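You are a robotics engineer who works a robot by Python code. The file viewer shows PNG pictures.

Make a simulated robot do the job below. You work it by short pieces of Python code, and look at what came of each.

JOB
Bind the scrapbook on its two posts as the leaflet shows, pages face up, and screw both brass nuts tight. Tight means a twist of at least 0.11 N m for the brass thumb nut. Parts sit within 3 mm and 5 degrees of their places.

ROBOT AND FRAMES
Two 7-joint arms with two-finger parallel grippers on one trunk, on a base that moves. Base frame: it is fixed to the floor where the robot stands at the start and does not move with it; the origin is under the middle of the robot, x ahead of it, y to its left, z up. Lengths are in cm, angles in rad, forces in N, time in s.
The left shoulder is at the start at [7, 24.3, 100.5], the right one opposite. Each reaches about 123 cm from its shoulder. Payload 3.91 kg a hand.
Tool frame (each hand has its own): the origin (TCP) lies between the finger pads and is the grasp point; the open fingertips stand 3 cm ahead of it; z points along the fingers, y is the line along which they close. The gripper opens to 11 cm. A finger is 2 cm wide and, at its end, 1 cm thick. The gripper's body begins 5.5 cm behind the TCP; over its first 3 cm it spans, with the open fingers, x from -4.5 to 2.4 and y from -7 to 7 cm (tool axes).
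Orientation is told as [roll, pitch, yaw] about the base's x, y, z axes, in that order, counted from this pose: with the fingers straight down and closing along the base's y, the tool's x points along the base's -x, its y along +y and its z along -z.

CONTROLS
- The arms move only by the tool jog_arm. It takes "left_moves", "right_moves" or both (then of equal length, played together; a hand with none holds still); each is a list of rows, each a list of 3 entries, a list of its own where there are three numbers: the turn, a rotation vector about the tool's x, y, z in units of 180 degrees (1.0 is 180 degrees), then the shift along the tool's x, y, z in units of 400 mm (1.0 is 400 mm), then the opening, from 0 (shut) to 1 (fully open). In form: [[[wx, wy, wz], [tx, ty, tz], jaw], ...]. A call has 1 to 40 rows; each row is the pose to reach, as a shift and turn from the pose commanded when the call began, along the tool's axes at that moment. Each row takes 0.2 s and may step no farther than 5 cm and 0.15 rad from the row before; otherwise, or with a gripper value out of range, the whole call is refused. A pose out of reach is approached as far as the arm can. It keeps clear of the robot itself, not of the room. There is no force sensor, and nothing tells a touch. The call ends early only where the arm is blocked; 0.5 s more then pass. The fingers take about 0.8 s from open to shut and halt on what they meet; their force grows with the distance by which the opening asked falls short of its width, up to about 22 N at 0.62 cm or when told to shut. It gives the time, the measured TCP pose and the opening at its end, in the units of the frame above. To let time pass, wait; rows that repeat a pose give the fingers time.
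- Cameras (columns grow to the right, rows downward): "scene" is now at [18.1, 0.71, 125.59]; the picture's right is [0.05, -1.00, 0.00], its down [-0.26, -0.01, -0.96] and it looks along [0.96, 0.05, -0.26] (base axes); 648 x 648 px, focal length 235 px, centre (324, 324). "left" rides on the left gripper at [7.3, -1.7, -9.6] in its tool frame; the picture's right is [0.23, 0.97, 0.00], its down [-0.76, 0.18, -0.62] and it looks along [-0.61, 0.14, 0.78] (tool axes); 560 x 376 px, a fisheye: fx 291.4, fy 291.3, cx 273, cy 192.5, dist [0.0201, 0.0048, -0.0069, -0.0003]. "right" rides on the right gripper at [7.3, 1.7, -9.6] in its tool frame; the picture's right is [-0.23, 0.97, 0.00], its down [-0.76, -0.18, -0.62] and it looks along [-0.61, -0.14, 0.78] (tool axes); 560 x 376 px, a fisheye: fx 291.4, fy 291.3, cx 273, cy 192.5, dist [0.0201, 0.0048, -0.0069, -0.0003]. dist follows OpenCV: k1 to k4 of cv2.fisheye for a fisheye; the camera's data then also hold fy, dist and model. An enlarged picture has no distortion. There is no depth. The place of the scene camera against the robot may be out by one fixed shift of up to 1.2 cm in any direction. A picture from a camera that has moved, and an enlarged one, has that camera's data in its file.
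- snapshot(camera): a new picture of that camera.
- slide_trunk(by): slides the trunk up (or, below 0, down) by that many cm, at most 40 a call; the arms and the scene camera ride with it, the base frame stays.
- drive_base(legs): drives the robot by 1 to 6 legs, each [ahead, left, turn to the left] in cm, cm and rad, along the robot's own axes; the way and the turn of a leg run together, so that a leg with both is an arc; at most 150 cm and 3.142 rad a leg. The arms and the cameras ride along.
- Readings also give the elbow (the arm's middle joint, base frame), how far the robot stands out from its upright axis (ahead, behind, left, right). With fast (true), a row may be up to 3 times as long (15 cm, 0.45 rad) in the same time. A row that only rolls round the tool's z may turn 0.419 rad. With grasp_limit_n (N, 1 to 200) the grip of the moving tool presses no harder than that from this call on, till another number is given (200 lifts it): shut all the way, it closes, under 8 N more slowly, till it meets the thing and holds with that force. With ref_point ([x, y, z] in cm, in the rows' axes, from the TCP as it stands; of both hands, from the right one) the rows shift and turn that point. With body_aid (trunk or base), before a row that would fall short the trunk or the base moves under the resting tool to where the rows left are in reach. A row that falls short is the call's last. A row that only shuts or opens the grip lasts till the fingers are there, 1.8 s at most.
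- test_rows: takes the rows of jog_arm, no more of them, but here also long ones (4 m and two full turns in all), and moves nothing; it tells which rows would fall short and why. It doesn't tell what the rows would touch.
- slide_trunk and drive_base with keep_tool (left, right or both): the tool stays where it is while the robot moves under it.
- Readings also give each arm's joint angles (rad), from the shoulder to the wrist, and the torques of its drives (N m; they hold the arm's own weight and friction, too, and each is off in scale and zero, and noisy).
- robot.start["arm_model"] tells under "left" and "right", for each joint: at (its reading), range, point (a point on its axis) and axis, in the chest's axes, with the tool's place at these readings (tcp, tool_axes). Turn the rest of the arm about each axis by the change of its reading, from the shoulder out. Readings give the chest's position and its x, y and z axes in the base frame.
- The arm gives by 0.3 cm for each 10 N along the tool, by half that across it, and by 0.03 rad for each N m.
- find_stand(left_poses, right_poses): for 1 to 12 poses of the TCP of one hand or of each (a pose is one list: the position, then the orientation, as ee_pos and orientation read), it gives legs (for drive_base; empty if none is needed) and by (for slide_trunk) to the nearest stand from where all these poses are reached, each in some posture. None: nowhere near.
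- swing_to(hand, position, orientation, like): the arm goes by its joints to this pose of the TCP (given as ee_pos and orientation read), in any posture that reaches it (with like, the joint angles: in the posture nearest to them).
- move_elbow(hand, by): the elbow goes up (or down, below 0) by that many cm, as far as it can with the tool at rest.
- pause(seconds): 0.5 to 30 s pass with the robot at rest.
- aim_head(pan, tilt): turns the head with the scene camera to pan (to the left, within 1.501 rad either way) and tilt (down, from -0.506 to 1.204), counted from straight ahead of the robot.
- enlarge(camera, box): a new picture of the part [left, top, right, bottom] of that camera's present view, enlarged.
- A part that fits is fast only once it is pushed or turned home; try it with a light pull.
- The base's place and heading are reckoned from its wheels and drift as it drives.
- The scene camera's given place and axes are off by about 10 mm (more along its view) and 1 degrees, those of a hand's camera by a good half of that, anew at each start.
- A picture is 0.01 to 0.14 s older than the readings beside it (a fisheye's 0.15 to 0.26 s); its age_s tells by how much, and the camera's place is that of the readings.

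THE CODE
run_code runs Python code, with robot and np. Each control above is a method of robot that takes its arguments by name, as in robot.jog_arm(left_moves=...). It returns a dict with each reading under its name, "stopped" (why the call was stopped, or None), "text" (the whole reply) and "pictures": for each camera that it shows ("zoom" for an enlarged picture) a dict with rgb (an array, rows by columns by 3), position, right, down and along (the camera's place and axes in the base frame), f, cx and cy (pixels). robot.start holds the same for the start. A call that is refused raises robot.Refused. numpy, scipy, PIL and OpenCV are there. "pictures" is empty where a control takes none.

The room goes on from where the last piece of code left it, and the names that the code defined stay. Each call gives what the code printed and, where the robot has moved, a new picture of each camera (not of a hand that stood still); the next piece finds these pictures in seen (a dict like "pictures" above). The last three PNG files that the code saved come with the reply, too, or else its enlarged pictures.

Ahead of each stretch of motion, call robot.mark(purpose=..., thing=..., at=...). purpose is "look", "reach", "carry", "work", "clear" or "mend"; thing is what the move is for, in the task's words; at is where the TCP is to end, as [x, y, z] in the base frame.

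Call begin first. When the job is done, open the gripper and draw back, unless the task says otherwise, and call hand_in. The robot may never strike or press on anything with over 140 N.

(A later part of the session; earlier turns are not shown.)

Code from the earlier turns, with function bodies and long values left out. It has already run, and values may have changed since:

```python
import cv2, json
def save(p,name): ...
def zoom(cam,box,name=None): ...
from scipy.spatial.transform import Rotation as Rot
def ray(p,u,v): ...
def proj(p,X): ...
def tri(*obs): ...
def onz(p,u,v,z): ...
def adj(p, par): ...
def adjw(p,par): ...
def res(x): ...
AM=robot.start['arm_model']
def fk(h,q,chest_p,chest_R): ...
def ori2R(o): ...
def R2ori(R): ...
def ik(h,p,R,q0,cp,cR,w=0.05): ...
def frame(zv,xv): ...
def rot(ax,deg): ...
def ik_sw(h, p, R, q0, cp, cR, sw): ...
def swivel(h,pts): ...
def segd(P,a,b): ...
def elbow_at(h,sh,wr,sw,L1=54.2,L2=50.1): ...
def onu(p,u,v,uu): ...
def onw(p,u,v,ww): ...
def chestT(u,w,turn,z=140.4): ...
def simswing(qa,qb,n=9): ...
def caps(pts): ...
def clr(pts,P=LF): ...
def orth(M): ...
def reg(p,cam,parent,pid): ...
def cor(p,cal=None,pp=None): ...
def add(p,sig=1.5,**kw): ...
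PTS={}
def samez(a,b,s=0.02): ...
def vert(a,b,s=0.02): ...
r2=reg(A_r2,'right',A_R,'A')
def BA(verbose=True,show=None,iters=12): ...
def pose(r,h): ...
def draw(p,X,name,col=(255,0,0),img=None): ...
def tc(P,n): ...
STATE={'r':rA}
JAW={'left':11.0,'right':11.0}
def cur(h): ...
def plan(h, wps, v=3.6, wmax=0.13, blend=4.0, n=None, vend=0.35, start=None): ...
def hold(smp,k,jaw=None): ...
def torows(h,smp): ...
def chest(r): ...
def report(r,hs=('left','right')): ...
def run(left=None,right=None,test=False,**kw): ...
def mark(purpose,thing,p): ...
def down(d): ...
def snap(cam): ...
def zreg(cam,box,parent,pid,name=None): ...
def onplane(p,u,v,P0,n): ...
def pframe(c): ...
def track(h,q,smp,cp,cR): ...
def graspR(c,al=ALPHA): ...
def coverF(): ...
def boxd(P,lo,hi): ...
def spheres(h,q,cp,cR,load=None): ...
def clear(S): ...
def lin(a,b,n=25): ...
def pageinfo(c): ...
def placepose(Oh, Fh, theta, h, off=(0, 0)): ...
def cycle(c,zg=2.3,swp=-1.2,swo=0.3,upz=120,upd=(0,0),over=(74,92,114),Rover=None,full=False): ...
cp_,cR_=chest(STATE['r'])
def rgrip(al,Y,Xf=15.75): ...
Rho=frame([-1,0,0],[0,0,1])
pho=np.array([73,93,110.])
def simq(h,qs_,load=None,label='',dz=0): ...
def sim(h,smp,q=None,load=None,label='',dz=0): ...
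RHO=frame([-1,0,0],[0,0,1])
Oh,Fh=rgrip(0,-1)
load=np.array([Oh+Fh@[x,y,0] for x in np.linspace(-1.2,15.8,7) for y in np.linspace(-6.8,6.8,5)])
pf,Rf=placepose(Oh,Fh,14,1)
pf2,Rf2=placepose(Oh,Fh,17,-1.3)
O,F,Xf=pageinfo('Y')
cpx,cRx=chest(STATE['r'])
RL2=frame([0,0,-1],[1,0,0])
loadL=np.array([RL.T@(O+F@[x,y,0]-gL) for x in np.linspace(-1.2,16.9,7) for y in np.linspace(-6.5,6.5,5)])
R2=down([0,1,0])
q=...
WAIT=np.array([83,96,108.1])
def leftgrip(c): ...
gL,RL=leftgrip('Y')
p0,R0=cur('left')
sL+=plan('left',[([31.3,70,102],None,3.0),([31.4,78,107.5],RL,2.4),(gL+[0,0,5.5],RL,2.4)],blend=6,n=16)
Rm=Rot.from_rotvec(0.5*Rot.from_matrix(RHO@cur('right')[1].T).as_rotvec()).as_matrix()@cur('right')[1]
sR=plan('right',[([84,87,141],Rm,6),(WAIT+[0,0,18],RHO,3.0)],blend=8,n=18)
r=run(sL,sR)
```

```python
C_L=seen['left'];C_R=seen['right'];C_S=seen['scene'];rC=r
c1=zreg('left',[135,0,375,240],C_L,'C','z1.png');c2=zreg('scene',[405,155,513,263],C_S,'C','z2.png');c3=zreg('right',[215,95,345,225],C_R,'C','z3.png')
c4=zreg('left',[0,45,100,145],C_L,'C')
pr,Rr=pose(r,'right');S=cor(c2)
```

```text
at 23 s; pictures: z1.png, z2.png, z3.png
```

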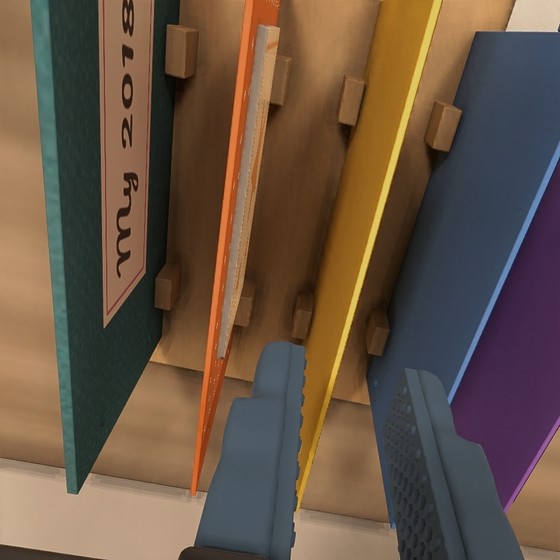

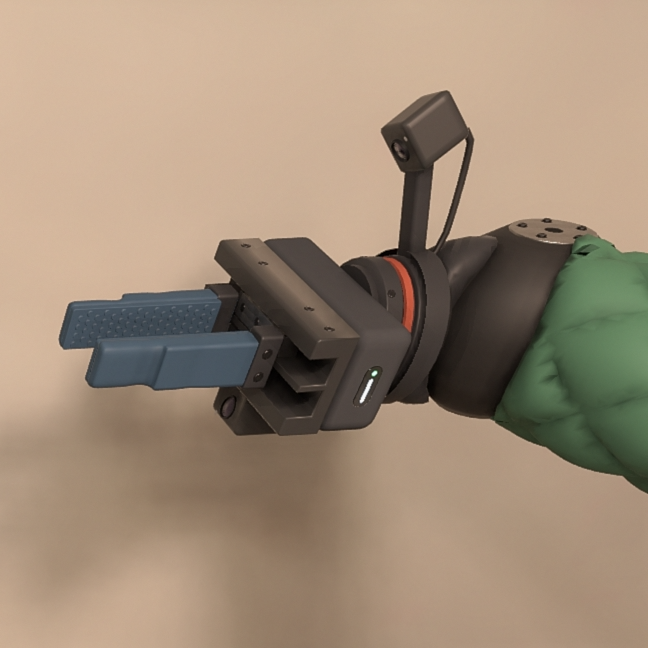

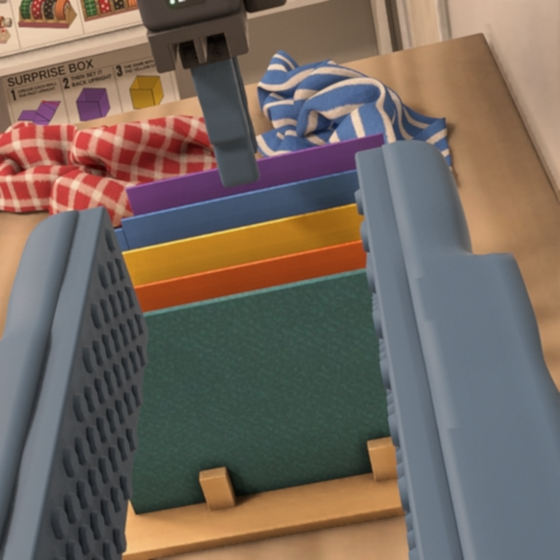

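```python
add(c1,pGf=(72,493),pOf=(194,495));add(c3,sig=2,pPn=(128,188),pPf=(384,135))
BA(show=['po','p'])
for uv in[(437,0),(380,215),(320,430)]: print(onz(cor(c1),*uv,PTS['pYf'][2]))
save(c4,'z1.png')
mark('reach','yellow page',gL)
r=robot.slide_trunk(by=-18,keep_tool='left');STATE['r']=r;report(r)
```

```text
chi2 79.5 dof 113 it 7
scene [-0.86 -1.2  -0.64] [0.15 1.05 0.16] sd [0.23 0.2  0.14] [0.3  0.35 0.21]
left [ 0.55 -0.03  0.07] [-0.57  0.15  0.41] sd [0.16 0.21 0.11] [0.07 0.06 0.12]
right [ 0.03  0.19 -0.21] [-0.16  0.12 -0.51] sd [0.09 0.09 0.09] [0.05 0.06 0.13]
pBf [27.17 98.91 99.78] [0.06 0.11 0.12]
pGf [ 39.94  99.2  100.56] [0.07 0.13 0.15]
pGn [ 40.13  80.1  100.56] [0.09 0.11 0.15]
pOf [35.56 98.97 99.77] [0.06 0.1  0.12]
pOn [35.86 82.11 99.77] [0.08 0.11 0.12]
pPf [23.01 98.83 99.78] [0.07 0.1  0.12]
pPn [23.29 82.01 99.78] [0.1  0.12 0.12]
pYf [31.33 98.93 99.77] [0.06 0.11 0.12]
pYn [31.63 82.03 99.77] [0.08 0.11 0.12]
poFb [ 61.86 102.46  86.24] [0.08 0.13 0.19]
poFt [ 61.87 102.45  89.68] [0.08 0.13 0.18]
poNb [60.84 95.15 86.24] [0.07 0.12 0.19]
poNt [60.85 95.14 89.69] [0.07 0.12 0.18]
  outlier cvNL ('right', 'A') [ 3.8  -1.88]
  outlier cvNL ('left', 'B') [-1.71  5.22]
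[31.62 82.48 99.77]
[31.5  87.2  99.77]
[31.41 94.73 99.77]
t 26.2 stopped None chest z 122.48
left p [ 31.53  90.56 106.81] z [-0.01 -0.   -1.  ] x [ 0.02 -1.    0.  ] grip 2.43 
   q [ 1.4   0.97 -1.27  1.96 -1.61  1.75 -1.95] sw -0.17 clr 29.7 elb [-12.63  67.59 117.87] tq [29.48 -1.2  23.77 -6.43  0.04 -0.63  0.38]
right p [ 83.04  95.91 108.38] z [-1.  0. -0.] x [-0. -0.  1.] grip 2.97 
   q [ 1.33  0.81 -1.44  1.35 -0.13  1.25 -1.66] sw -0.07 clr 13.9 elb [113.79  46.77 113.61] tq [47.94  6.17 19.01  1.7   0.76  0.16 -0.36]
at 26 s; pictures: scene, right, z1.png
```

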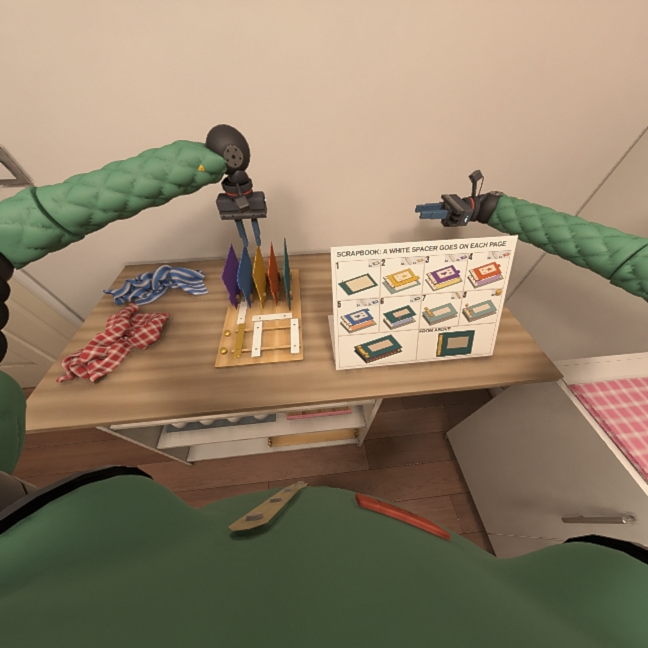

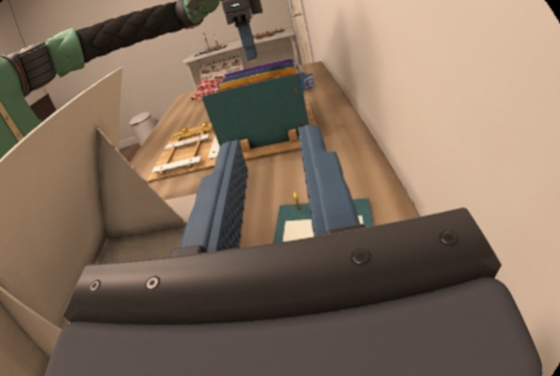

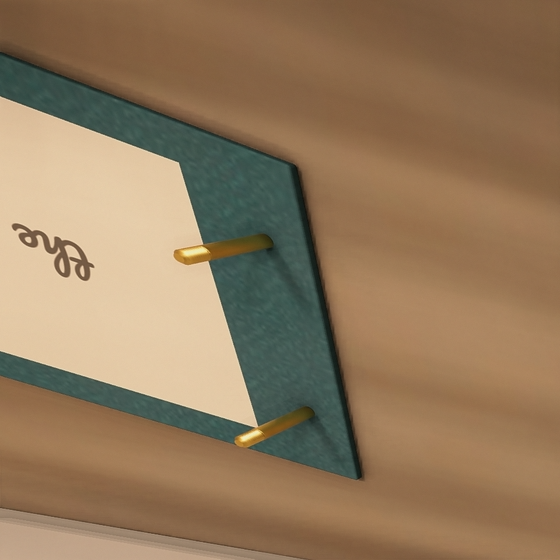

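```python
D_R=seen['right'];D_S=seen['scene']
add(c4,poNt=(177,256),poFt=(238,442),poNb=(266,241),poFb=(308,413),cvNL=(295,166),cvFL=(357,478),lbNL=(179,162),lbFL=(257,427))
d1=zreg('right',[195,50,320,175],D_R,'D','z1.png');d2=zreg('right',[270,170,380,280],D_R,'D','z2.png');d3=zreg('right',[135,105,235,205],D_R,'D','z3.png')
```

```text
at 26 s; pictures: z1.png, z2.png, z3.png
```

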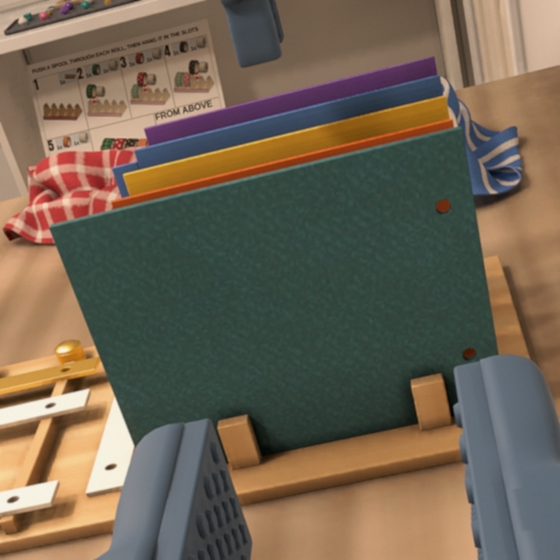

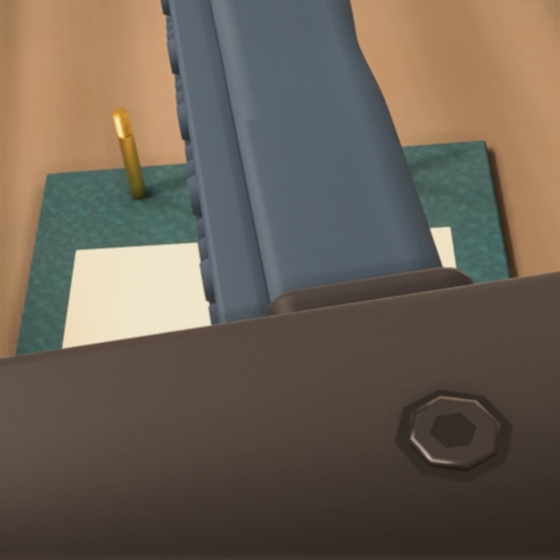

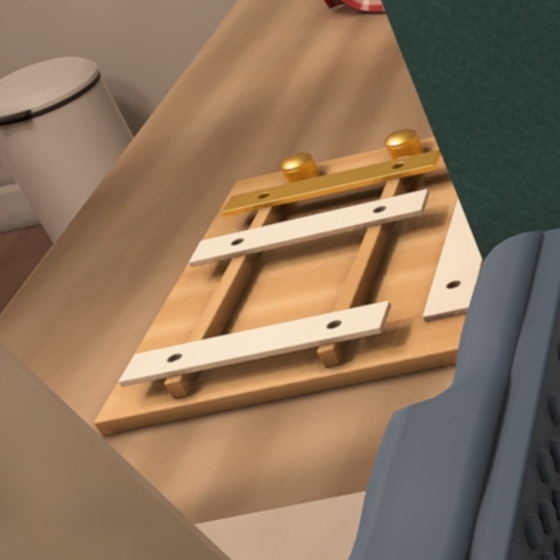

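```python
add(d1,pGn=(51,226),pGf=(461,127),pYn=(123,173),pYf=(447,96),pPn=(145,128),pPf=(434,58),pBf=(438,76),pOf=(454,120),hGt=(444,206),hGb=(469,354))
add(r2,hGt=(186,334),hGb=(139,324))
add(d2,poNt=(120,110),poNb=(138,195),cvNL=(48,175),cvFL=(486,142),lbNL=(76,251),lbFL=(451,227))
add(d3,w2n=(174,358),w2f=(334,325),w3r=(453,285),brn=(263,196),brf=(398,166),trNR=(95,424),trNL=(235,181))
BA(show=['po','p','h','w','cv','tr','br'])
gL,RL=leftgrip('Y');mark('reach','yellow page',gL)
r=run(left=hold(plan('left',[(gL,RL,1.8)],v=2.2),1,jaw=0.0))
```

```text
chi2 118.0 dof 173 it 6
scene [-0.77 -0.98 -0.68] [-0.16  1.12  0.  ] sd [0.19 0.17 0.13] [0.25 0.3  0.18]
left [ 0.55 -0.34 -0.02] [-0.47  0.18  0.26] sd [0.13 0.13 0.08] [0.05 0.05 0.09]
right [ 0.07  0.16 -0.18] [-0.13  0.17 -0.62] sd [0.07 0.07 0.08] [0.04 0.05 0.1 ]
brf [26.52 73.17 88.13] [0.09 0.07 0.09]
brn [26.61 65.78 88.13] [0.07 0.07 0.09]
cvFL [ 61.01 105.6   86.55] [0.06 0.06 0.08]
cvFR [ 79.86 102.84  86.57] [0.09 0.11 0.08]
cvNL [58.93 92.01 86.57] [0.06 0.05 0.07]
cvNR [77.88 89.32 86.57] [0.1  0.1  0.08]
hGb [40.25 97.78 90.24] [0.17 0.08 0.14]
hGt [40.12 97.83 97.58] [0.15 0.08 0.12]
pBf [27.22 98.83 99.89] [0.06 0.07 0.08]
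pGf [ 39.95  99.15 100.7 ] [0.06 0.07 0.08]
pGn [ 40.11  80.1  100.7 ] [0.07 0.07 0.08]
pOf [35.6  98.96 99.88] [0.05 0.07 0.08]
pOn [35.85 82.09 99.88] [0.08 0.09 0.08]
pPf [23.05 98.8  99.88] [0.06 0.07 0.08]
pPn [23.3  81.99 99.88] [0.09 0.09 0.08]
pYf [31.38 98.93 99.88] [0.06 0.07 0.07]
pYn [31.62 82.   99.89] [0.07 0.07 0.08]
poFb [ 61.94 102.28  86.62] [0.06 0.06 0.08]
poFt [ 61.94 102.27  90.07] [0.06 0.06 0.08]
poNb [60.88 94.97 86.62] [0.05 0.05 0.07]
poNt [60.89 94.95 90.09] [0.05 0.05 0.07]
trFR [ 43.35 101.    86.89] [0.1  0.14 0.1 ]
trNL [20.97 61.97 86.89] [0.09 0.08 0.1 ]
trNR [43.77 62.21 86.88] [0.09 0.09 0.1 ]
w1f [31.16 73.14 88.12] [0.06 0.07 0.09]
w1n [31.38 65.76 88.13] [0.06 0.07 0.09]
w2f [41.69 73.31 88.14] [0.06 0.07 0.08]
w2n [41.76 65.93 88.14] [0.07 0.07 0.08]
w3l [31.23 77.68 87.25] [0.06 0.08 0.09]
w3r [38.61 77.81 87.25] [0.06 0.07 0.08]
w4f [25.51 85.42 87.24] [0.07 0.07 0.09]
w4n [25.63 78.03 87.24] [0.08 0.07 0.09]
  outlier cvNL ('left', 'B') [-2.34  5.56]
left err [ 0.04  0.1  -0.1 ] [ 0.06 -0.11  0.03]
t 28.1 stopped None chest z 122.48
left p [ 31.54  90.62 101.18] z [ 0.  0. -1.] x [ 0.01 -1.   -0.  ] grip 0.1 
   q [ 1.33  0.98 -1.3   1.97 -1.68  1.68 -1.96] sw -0.15 clr 27.8 elb [-13.04  66.89 115.65] tq [28.02  1.49 25.72 -5.84 -0.14 -0.26  0.34]
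at 28 s; pictures: scene, left
```

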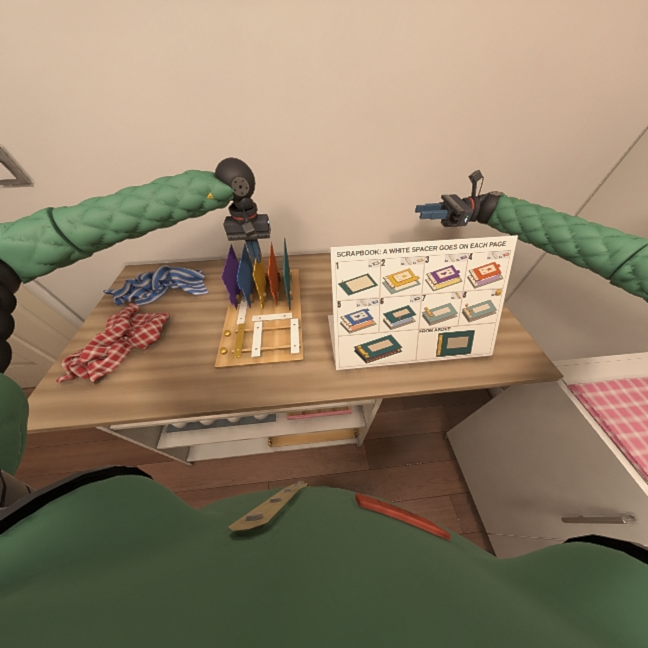

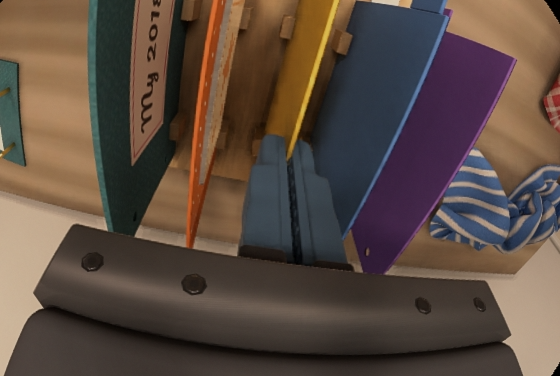

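```python
def inhand(h,O,F):
    p,R=cur(h);return R.T@(O-p),R.T@F
def carry_page(c,name):
    O,F,Xf=pageinfo(c);OhL,FhL=inhand('left',O,F);p,R=cur('left')
    Ft=np.array([[1,0,0],[0,0,1],[0,-1,0.]]).T;Rt=Ft@FhL.T
    lift=16.2 if c!='G' else 6.0
    tgt=np.array([75.45-Xf,96,108.9])-Rt@OhL
    wps=[(p+[0,0,tgt[2]-p[2]+0.6],R,0),(tgt,Rt,0)] if c!='G' else [(p+[0,0,9],R,0),(tgt,Rt,0)]
    smp=plan('left',wps,blend=2.0 if c!='G' else 4,v=3.4);load=np.array([OhL+FhL@[x,y,0] for x in np.linspace(-1.2,16.9,7) for y in np.linspace(-6.5,6.5,5)])
    sim('left',smp,load=load);mark('carry',name,tgt);r=run(left=smp);return OhL,FhL
OhL,FhL=carry_page('Y','yellow page')
E_R=snap('right')['pictures']['right'];E_S=snap('scene')['pictures']['scene']
pl,Rl=cur('left');Op=pl+Rl@OhL;Fp=Rl@FhL
PC=np.array([[-1.1,-6.5,0],[-1.1,6.5,0],[15.75,6.5,0],[15.75,-6.5,0],[0,3.69,0],[0,-3.69,0]])
e1=zreg('scene',[330,160,450,280],E_S,'E');draw(e1,Op+PC@Fp.T,'z1.png')
e2=zreg('right',[200,60,370,260],E_R,'E');draw(e2,Op+PC@Fp.T,'z2.png');
```

```text
left 20 [leaf,wall,shelf,rack,table] [16.74  8.3  60.58 -1.5  12.99] load [11.14 11.71 63.56  0.    2.19] sw -0.20 lim 0.14 q [ 1.57  0.3  -1.32  1.42 -1.61  1.82 -0.25]
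left err [-0.03  0.06 -0.07] [ 0.52  0.23 -0.27]
t 33.3 stopped None chest z 122.51
left p [ 66.87  96.11 116.63] z [-0.01  0.01 -1.  ] x [ 1.   -0.   -0.01] grip 0.1 
   q [ 1.67  0.33 -1.45  1.46 -1.51  1.73 -0.23] sw -0.05 clr 26.9 elb [ 19.76  80.18 128.39] tq [40.13 -5.04 25.3  -8.72  0.03 -0.48  0.13]
at 33 s; pictures: scene, right, left, z1.png, z2.png
```

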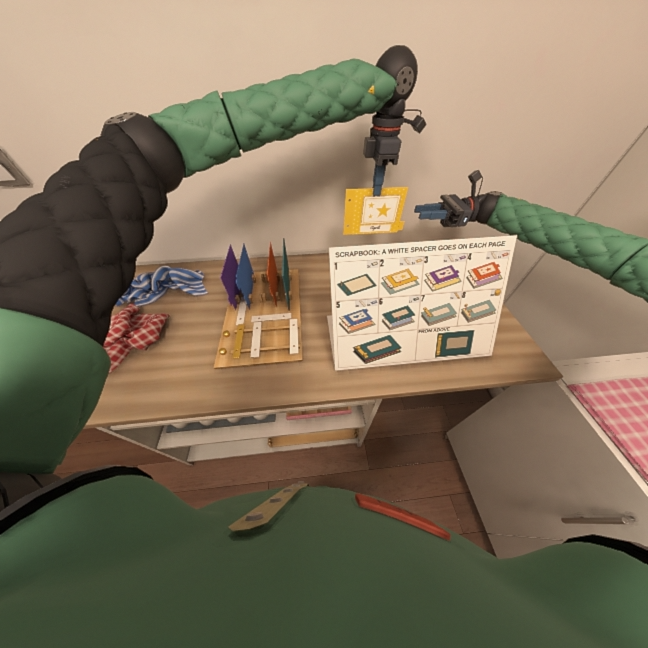

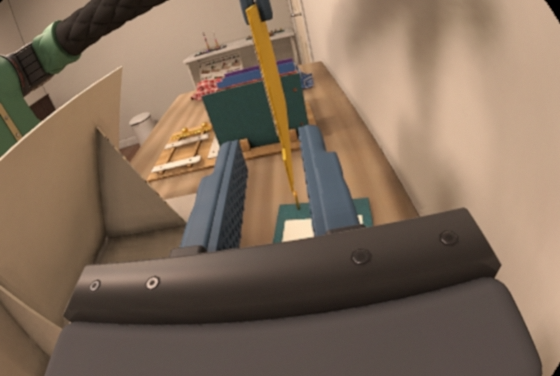

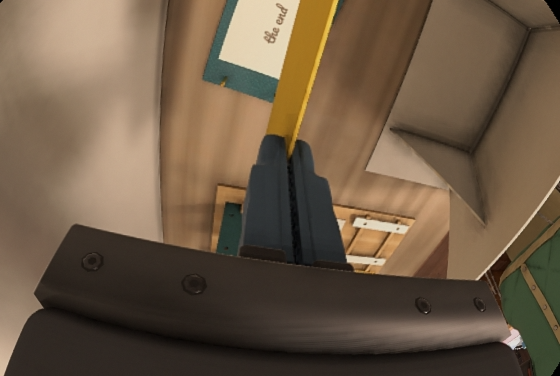

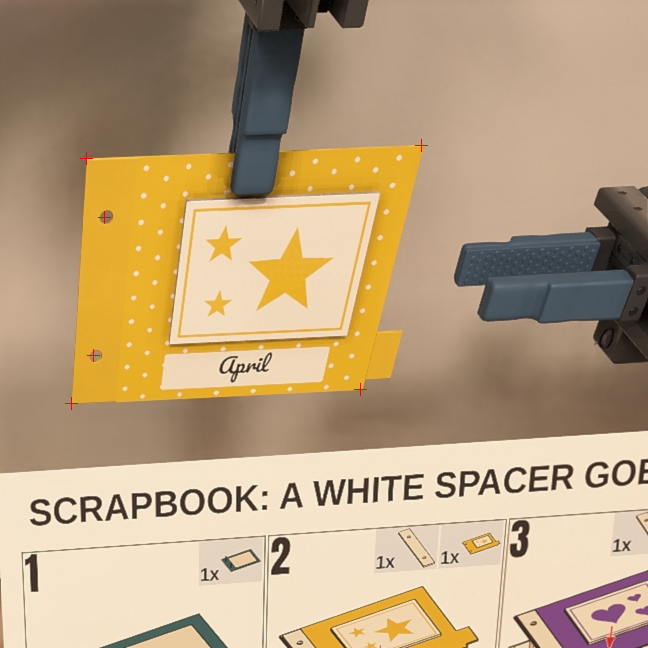

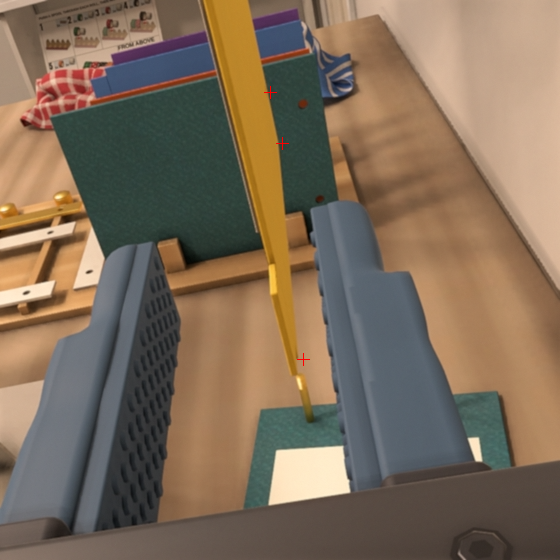

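```python
e3=zreg('right',[230,0,330,100],E_R,'E','z1.png');e4=zreg('right',[240,100,340,200],E_R,'E','z2.png')
print(Op,Fp, FhL, OhL)
E=cor(e2)
for uv,X in[((295,373),16.95),((271,265),16.95),((218,0),15.75),((260,220),15.75),((249,0),-1.1),((282,180),-1.1)]:
    P=onplane(E,*uv,Op+Fp[:,0]*X,Fp[:,0]);print(Fp.T@(P-Op))
```

```text
[ 59.64  96.16 108.86] [[ 1.    0.   -0.  ]
 [-0.   -0.01 -1.  ]
 [-0.    1.   -0.01]] [[ 1. -0. -0.]
 [ 0. -0.  1.]
 [-0. -1. -0.]] [-7.2   0.06  7.81]
[16.95 -6.03  0.22]
[16.95 -2.41  0.16]
[15.75  3.65  0.03]
[15.75 -1.72  0.27]
[-1.1  -0.09  0.12]
[-1.1  -8.35  0.36]
at 33 s; pictures: z1.png, z2.png
```

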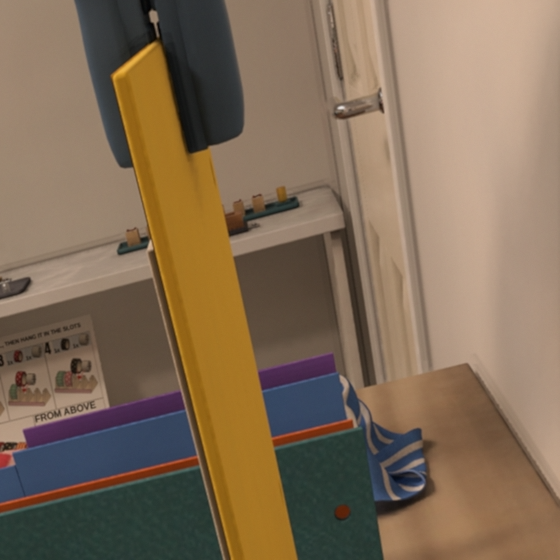

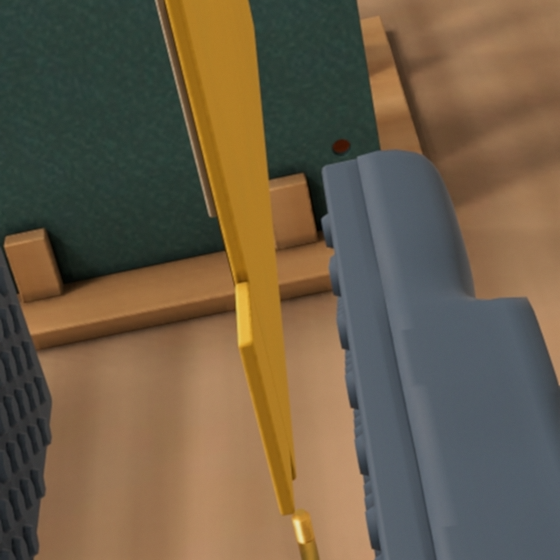

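```python
def take_page(Op,Fp,name,Z=0.3,X=15.25,Y=-0.5):
    pt=Op+Fp@[X,Y,Z];Rt=frame(-Fp[:,0],Fp[:,1]);mark('reach',name,pt)
    return run(right=hold(plan('right',[(pt+Fp[:,0]*3.5,Rt,2.4),(pt,Rt,2.0)],v=2.5),1,jaw=0.0))
r=take_page(Op,Fp,'yellow page');report(r,['left'])
pl,Rl=cur('left');Op=pl+Rl@OhL;Fp=Rl@FhL
F_S=snap('scene')['pictures']['scene'];e1=zreg('scene',[335,160,443,268],F_S,'F');draw(e1,Op+PC@Fp.T,'z1.png');
```

```text
right err [0.   0.04 0.02] [-0.3   0.35  0.3 ]
t 35.2 stopped None chest z 121.98
right p [ 74.89  95.83 108.32] z [-1.   -0.    0.01] x [ 0.01 -0.    1.  ] grip 0.38 
   q [ 1.33  0.77 -1.44  1.44 -0.13  1.11 -1.65] sw -0.09 clr 9.4 elb [112.64  48.57 112.31] tq [48.73  5.97 18.71  3.13  0.65  0.63 -0.41]
t 35.2 stopped None chest z 121.98
left p [ 66.92  96.08 116.64] z [-0.    0.01 -1.  ] x [ 1.   -0.01 -0.  ] grip 0.1 
   q [ 1.68  0.33 -1.45  1.45 -1.5   1.73 -0.24] sw -0.05 clr 26.7 elb [ 19.82  80.06 128.11] tq [42.14 -4.   25.24 -8.47 -0.43 -0.62  0.22]
at 35 s; pictures: scene, right, z1.png
```

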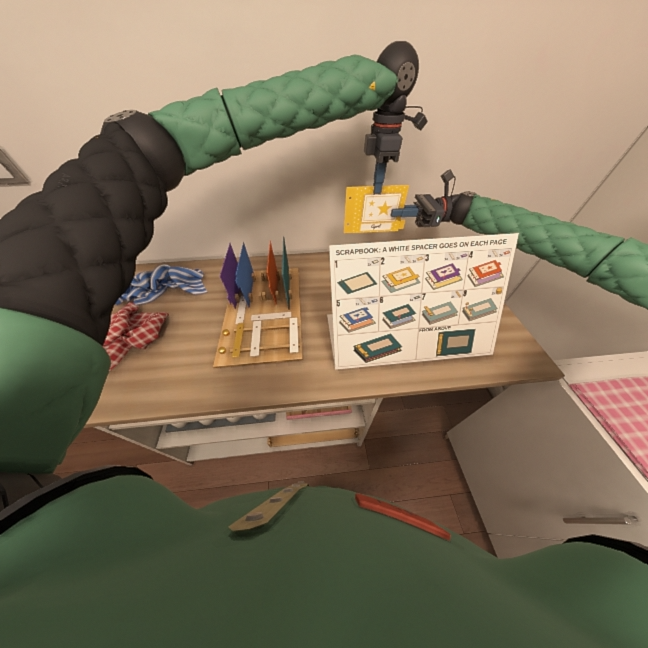

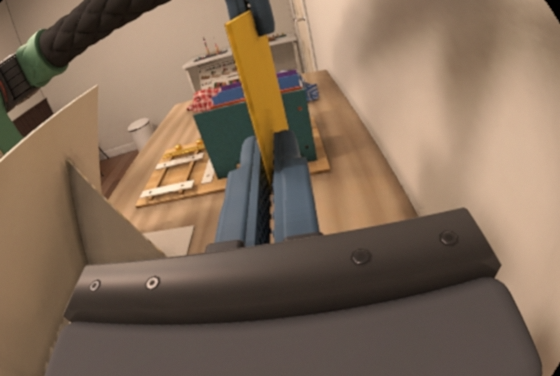

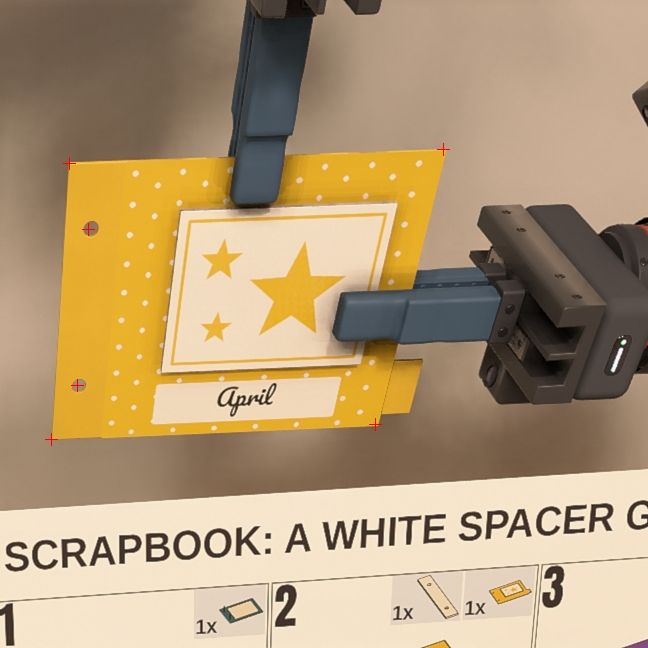

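```python
print('w1 check',onz(cor(d3),237,241,88.13),onz(cor(d3),379,209,88.13),PTS['w1n'],PTS['w1f'])
def right_inhand(Op,Fp,yoff=0.15):
    Oh,Fh=inhand('right',Op,Fp);Oh[1]=yoff;X=Fh[:,0].copy();X[1]=0;X/=np.linalg.norm(X);Z=np.array([0,-1.,0]);return Oh,np.array([X,np.cross(Z,X),Z]).T
OhR,FhR=right_inhand(Op,Fp);print(OhR,FhR)
def spacergrip(a,b,dz=-0.58):
    c=(PTS[a]+PTS[b])/2;return np.r_[c[:2],c[2]+dz+3],down(PTS[b]-PTS[a])
def leave_and_hover(gs,Rs,via,OhR,FhR,h=2.0,jaw=3.6,close=True):
    p0,R0=cur('left');JAW['left']=2.5
    Rm=Rot.from_rotvec(0.5*Rot.from_matrix(Rs@R0.T).as_rotvec()).as_matrix()@R0
    sL=[(p0,R0,2.5)]+plan('left',[(p0+[0,0,3.5],R0,2.5)]+via(Rm)+[(gs+[0,0,5],Rs,jaw),(gs,Rs,jaw-0.2)],blend=4,v=4.2)
    pf,Rf=placepose(OhR,FhR,14,h);pr,Rr=cur('right')
    sR=[(pr,Rr,0)]*4+plan('right',[(pf+[0,0,4],Rf,0),(pf,Rf,0)],v=3,wmax=0.11)
    load=np.array([OhR+FhR@[x,y,0] for x in np.linspace(-1.2,15.8,7) for y in np.linspace(-6.8,6.8,5)])
    sim('left',sL);sim('right',sR,load=load)
    n=max(len(sL),len(sR));sL=hold(sL,n-len(sL))
    if close: sL=hold(sL,1,jaw=0.0)
    return sL,sR,pf
gs,Rs=spacergrip('w1n','w1f')
sL,sR,pf=leave_and_hover(gs,Rs,lambda Rm:[([48,91,117],Rm,3),([32.5,74,108],Rs,3.6)],OhR,FhR)
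print(gs,pf)
```

```text
w1 check [31.37 65.75 88.13] [31.18 73.11 88.13] [31.38 65.76 88.13] [31.16 73.14 88.12]
[ 0.39  0.15 15.2 ] [[ 0.01  1.    0.  ]
 [ 0.    0.   -1.  ]
 [-1.    0.01  0.  ]]
 left 21 [leaf,wall,shelf,rack,table] [ 9.64  8.32 60.3   5.62  1.15]   sw -0.00 lim 0.12 q [ 1.28  1.12 -1.56  2.38 -1.84  1.49 -1.63]
 right 23 [leaf,wall,shelf,rack,table] [ 4.68  6.91 13.17 31.68  4.54] load [20.29  5.83 64.31 18.13  5.89] sw 0.30 lim 0.62 q [ 1.55  0.74 -1.95  1.43  0.03  0.9  -0.31]
[31.27 69.45 90.55] [75.9  96.02 95.9 ]
at 35 s; pictures: none, as the robot has not moved
```

```python
mark('carry','yellow page',pf)
r=run(sL,sR)
```

```text
left err [ 0.04 -0.4  -0.06] [-0.05 -0.12  0.45]
right err [-0.01  0.13 -0.01] [ 0.45 -0.21 -0.22]
t 41.3 stopped None chest z 122.42
left p [31.31 69.05 90.49] z [ 0. -0. -1.] x [ 0.04 -1.    0.  ] grip 2.1 
   q [ 1.27  1.12 -1.55  2.4  -1.85  1.49 -1.61] sw -0.01 clr 21.2 elb [-18.17  61.22 114.61] tq [19.02  2.23 17.7  -3.62  0.18 -0.3   0.2 ]
right p [75.89 96.15 95.89] z [-0.96  0.15 -0.24] x [0.15 0.99 0.01] grip 0.38 
   q [ 1.55  0.75 -1.94  1.45  0.02  0.89 -0.32] sw 0.30 clr 9.3 elb [112.29  49.98 120.11] tq [48.64  1.04 18.91 -1.69  0.62  0.33 -0.38]
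at 41 s; pictures: scene, right, left
```

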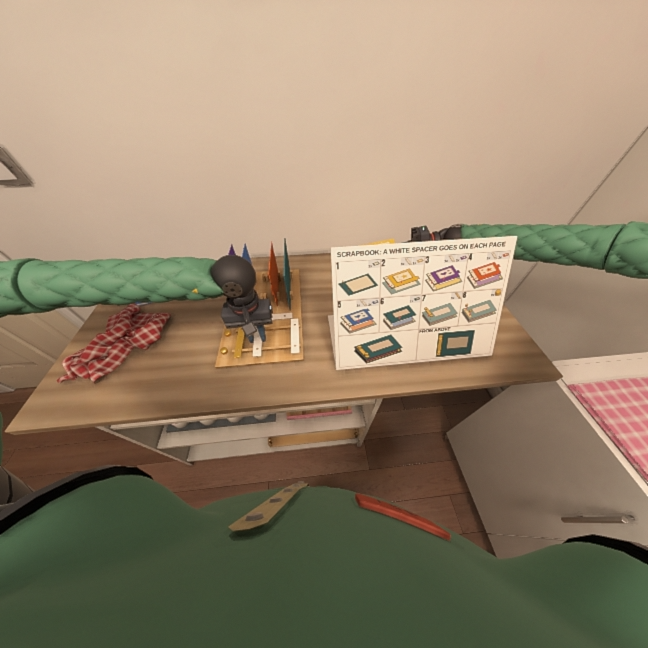

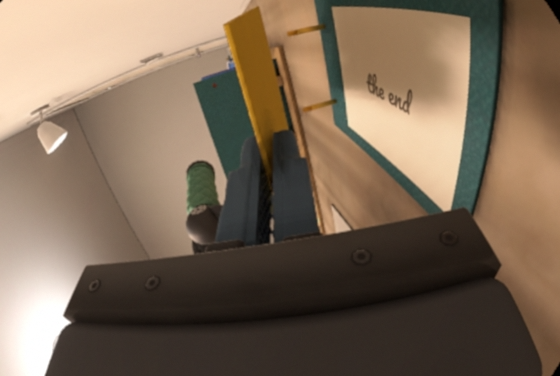

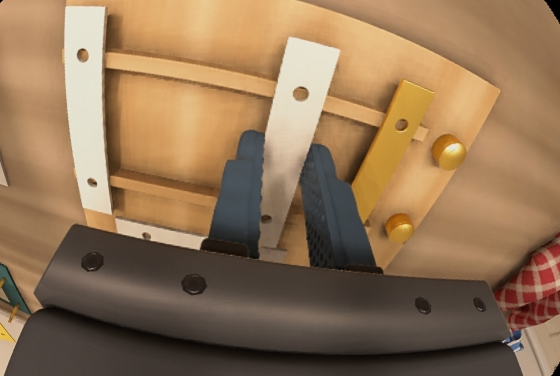

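```python
G_L=seen['left'];g1=zreg('left',[230,60,340,240],G_L,'G')
SPL=np.array([[x,y,2.7] for x in np.linspace(-6,6,5) for y in(-1.1,1.1)])
HOV=np.array([50.5,97,95.8])
def to_hover(name,via=None,tgt=None):
    p0,R0=cur('left');Rc=down(coverF()[:,1]);tgt=HOV if tgt is None else tgt
    smp=plan('left',(via or [(np.r_[p0[:2],106.5],R0,0),([43,90,107],Rc,0),([tgt[0],tgt[1],106.5],Rc,0)])+[(tgt,Rc,0)],blend=5,v=4)
    sim('left',smp,load=SPL);mark('carry',name,tgt);return run(left=smp)
r=to_hover('white spacer')
H_L=seen['left'];H_R=snap('right')['pictures']['right']
h1=zreg('left',[35,60,175,200],H_L,'H','z1.png');h2=zreg('right',[235,15,345,125],H_R,'H','z2.png')
```

```text
left 18 [leaf,wall,shelf,rack,table] [ 8.42  8.95 78.97  2.67  2.48] load [14.    8.3  88.38  3.37  3.27] sw -0.08 lim 0.09 q [ 1.41  0.61 -1.49  1.64 -1.7   1.57 -2.05]
left err [-0.01  0.12  0.06] [ 0.    0.   -0.08]
t 45.3 stopped None chest z 121.94
left p [50.49 97.12 95.86] z [ 0.  0. -1.] x [-0.14 -0.99  0.  ] grip 2.1 
   q [ 1.43  0.62 -1.49  1.67 -1.7   1.57 -2.04] sw -0.08 clr 22.2 elb [  4.19  76.97 115.71] tq [37.08 -1.79 24.59 -5.9   0.04 -0.4   0.08]
at 45 s; pictures: scene, left, z1.png, z2.png
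```

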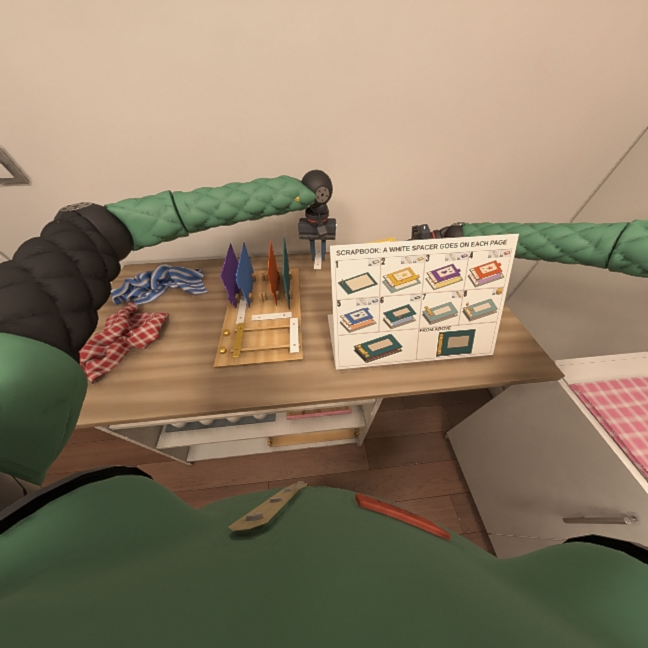

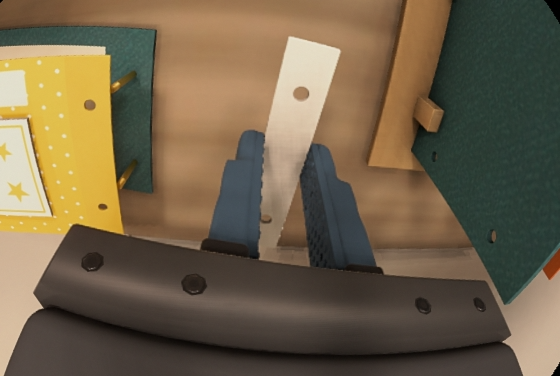

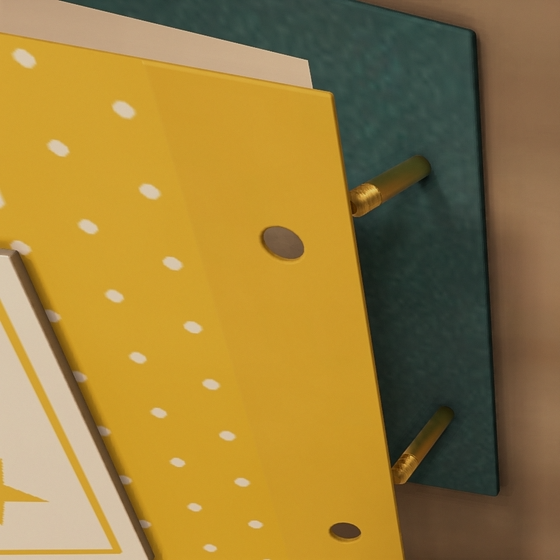

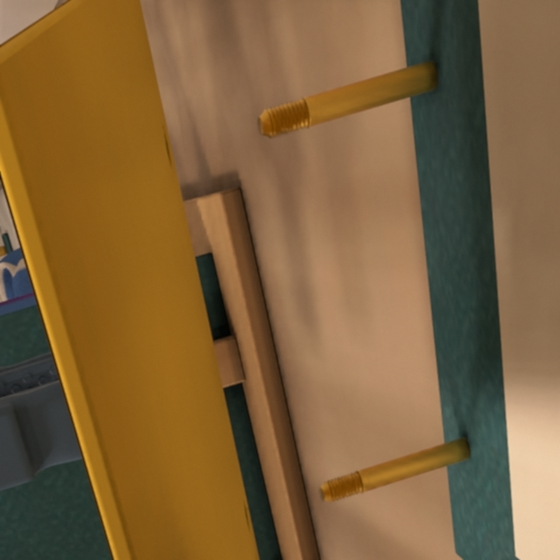

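```python
add(h1,poNb=(422,165),poFb=(447,412),cvNL=(474,33),cvFL=(496,493),lbNL=(308,60))
add(h2,poFt=(259,125),poFb=(434,76),poNt=(321,492),poNb=(467,448))
BA(show=['po','cv'])
pr,Rr=cur('right');Oh_=pr+Rr@OhR;Fh_=Rr@FhR;print('pred holes',Oh_-3.69*Fh_[:,1],Oh_+3.69*Fh_[:,1])
def tri_off(obs):
    # obs: (pic,u,v,offset from the wanted point to the seen one)
    A=np.zeros((3,3));b=np.zeros(3);rs=[]
    for p,u,v,o_ in obs:
        o,d=ray(cor(p),u,v);o=o-o_;P=np.eye(3)-np.outer(d,d);A+=P;b+=P@o;rs.append((o,P))
    X=np.linalg.solve(A,b);return X,np.array([np.linalg.norm(P@(X-o)) for o,P in rs])
n_=Fh_[:,2]*0.1
print('near',tri_off([(h1,283,243,n_),(h2,248,522,-n_)]));print('far',tri_off([(h1,345,531,n_),(h2,168,146,-n_)]))
print('thread N',tri((cor(h1),377,193),(cor(h2),361,482)),'F',tri((cor(h1),412,457),(cor(h2),308,112)))
print('base N',tri((cor(h1),422,165),(cor(h2),467,448)),'F',tri((cor(h1),447,412),(cor(h2),434,76)))
def big(p,c,half=45,name='z1.png',k=6):
    return cv2.resize(p['rgb'][max(0,c[1]-half):c[1]+half,max(0,c[0]-half):c[0]+half],None,fx=k,fy=k,interpolation=cv2.INTER_CUBIC)
h3=zreg('right',[250,0,343,93],H_R,'H','z1.png');h4=zreg('right',[260,60,353,153],H_R,'H','z2.png')
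```

```text
chi2 139.5 dof 191 it 6
scene [-0.85 -1.09 -0.73] [ 0.01  0.99 -0.07] sd [0.19 0.16 0.13] [0.24 0.29 0.17]
left [ 0.53 -0.15 -0.01] [-0.53  0.16  0.18] sd [0.12 0.1  0.08] [0.04 0.05 0.07]
right [ 0.05  0.15 -0.21] [-0.11  0.18 -0.7 ] sd [0.07 0.06 0.07] [0.04 0.05 0.08]
cvFL [ 60.97 105.64  86.48] [0.05 0.05 0.06]
cvFR [ 79.85 102.9   86.51] [0.09 0.11 0.06]
cvNL [58.92 92.05 86.5 ] [0.05 0.04 0.05]
cvNR [77.88 89.35 86.5 ] [0.09 0.1  0.06]
poFb [ 61.88 102.32  86.55] [0.05 0.04 0.05]
poFt [ 61.87 102.31  90.05] [0.05 0.04 0.05]
poNb [60.84 95.01 86.55] [0.05 0.04 0.05]
poNt [60.85 95.   90.06] [0.05 0.04 0.05]
  outlier cvNL ('left', 'B') [-2.39  5.15]
pred holes [61.09 95.08 91.98] [ 62.16 102.38  92.03]
near (array([61.09, 95.04, 92.01]), array([0.07, 0.07]))
far (array([ 62.2 , 102.43,  92.05]), array([0.02, 0.02]))
thread N (array([60.72, 94.97, 89.07]), array([0.02, 0.02])) F (array([ 61.82, 102.3 ,  89.08]), array([0., 0.]))
base N (array([60.82, 95.  , 86.51]), array([0.01, 0.01])) F (array([ 61.85, 102.32,  86.55]), array([0.03, 0.03]))
at 45 s; pictures: z1.png, z2.png
```

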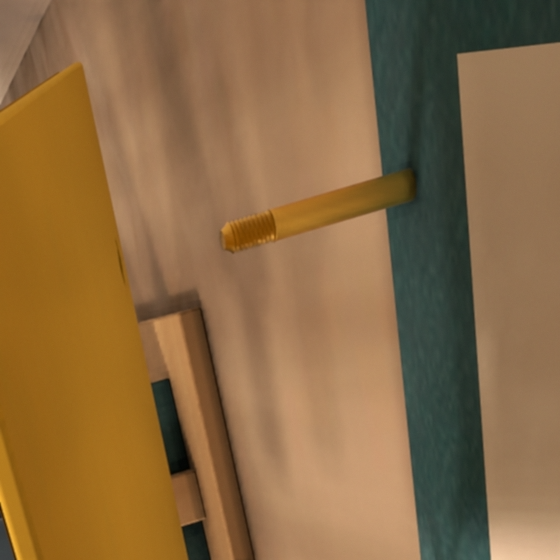

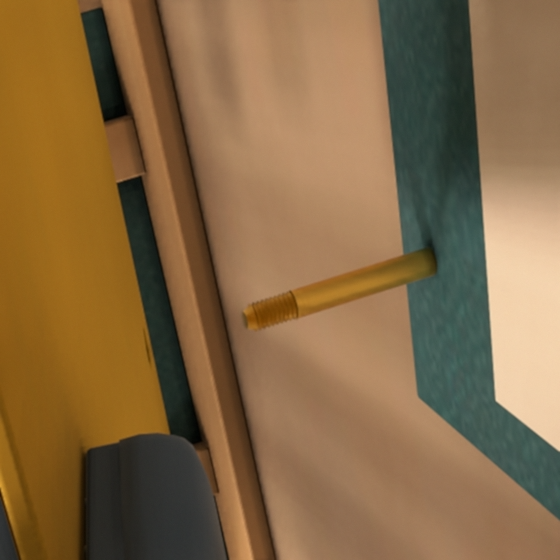

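```python
def set_inhand(hn,hf,h='right'):
    p,R=cur(h);Y=hf-hn;Y/=np.linalg.norm(Y);Z=R@FhR[:,2];Z=Z-Y*(Z@Y);Z/=np.linalg.norm(Z)
    return inhand(h,(hn+hf)/2,np.array([np.cross(Y,Z),Y,Z]).T)
hn=tri_off([(h1,283,243,n_),(h2,248,522,-n_)])[0];hf=tri_off([(h1,345,531,n_),(h2,168,146,-n_)])[0]
OhR,FhR=set_inhand(hn,hf);print(OhR,FhR)
pf,Rf=placepose(OhR,FhR,14,0.1);pf1,_=placepose(OhR,FhR,14,0.9)
mark('carry','yellow page',pf)
r=run(right=plan('right',[(pf1,Rf,0),(pf,Rf,0)],v=0.8,vend=0.25))
I_L=snap('left')['pictures']['left'];I_R=seen['right']
i1=zreg('left',[55,80,190,215],I_L,'I','z1.png');i2=zreg('right',[235,15,345,125],I_R,'I','z2.png')
```

```text
[ 0.4   0.13 15.17] [[ 0.  1.  0.]
 [-0.  0. -1.]
 [-1.  0.  0.]]
right err [-0.12 -0.03  0.07] [-0.27 -0.1  -0.01]
t 46.5 stopped None chest z 122.41
right p [75.72 96.1  94.02] z [-0.96  0.14 -0.24] x [ 0.14  0.99 -0.  ] grip 0.38 
   q [ 1.53  0.74 -1.95  1.44  0.03  0.9  -0.34] sw 0.30 clr 9.7 elb [112.03  50.6  119.09] tq [48.97  2.38 18.3  -1.58  0.51  0.41 -0.46]
at 46 s; pictures: scene, right, z1.png, z2.png
```

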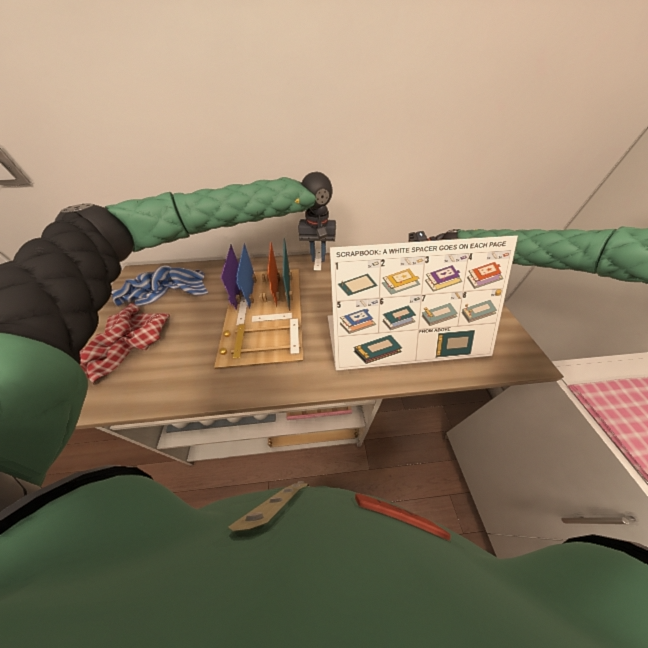

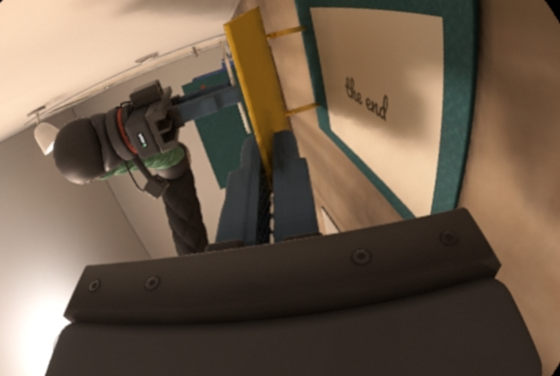

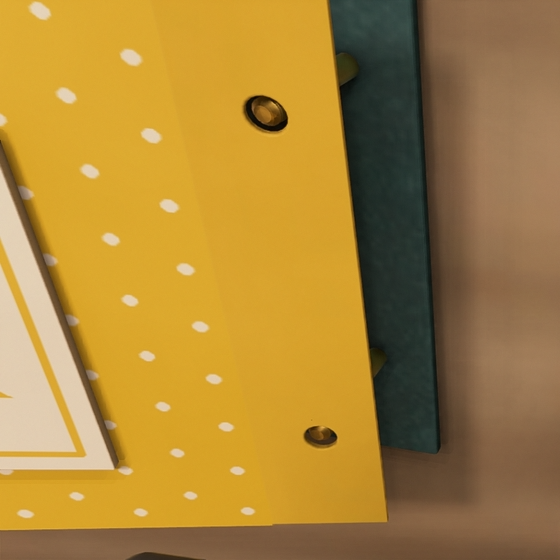

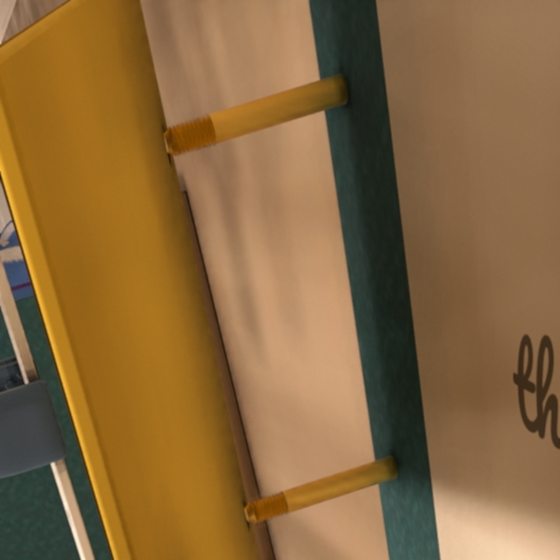

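```python
pf1,Rf1=placepose(OhR,FhR,14,-0.4);pf,Rf=placepose(OhR,FhR,17,-1.5)
mark('carry','yellow page',pf)
r=run(right=plan('right',[(pf1,Rf1,0),(pf,Rf,0)],v=0.6,wmax=0.03,vend=0.25))
J_L=snap('left')['pictures']['left'];J_R=seen['right']
j1=zreg('left',[55,80,190,215],J_L,'J','z1.png');j2=zreg('right',[235,15,345,125],J_R,'J','z2.png')
```

```text
right err [-0.02  0.    0.05] [ 0.19  0.37 -0.07]
t 48.2 stopped None chest z 122.41
right p [75.6  96.17 93.16] z [-0.95  0.14 -0.29] x [0.14 0.99 0.01] grip 0.38 
   q [ 1.54  0.74 -1.97  1.44 -0.01  0.87 -0.32] sw 0.32 clr 9.4 elb [111.81  50.9  119.53] tq [49.    2.15 17.74 -1.51  0.49  0.37 -0.4 ]
at 48 s; pictures: scene, right, z1.png, z2.png
```

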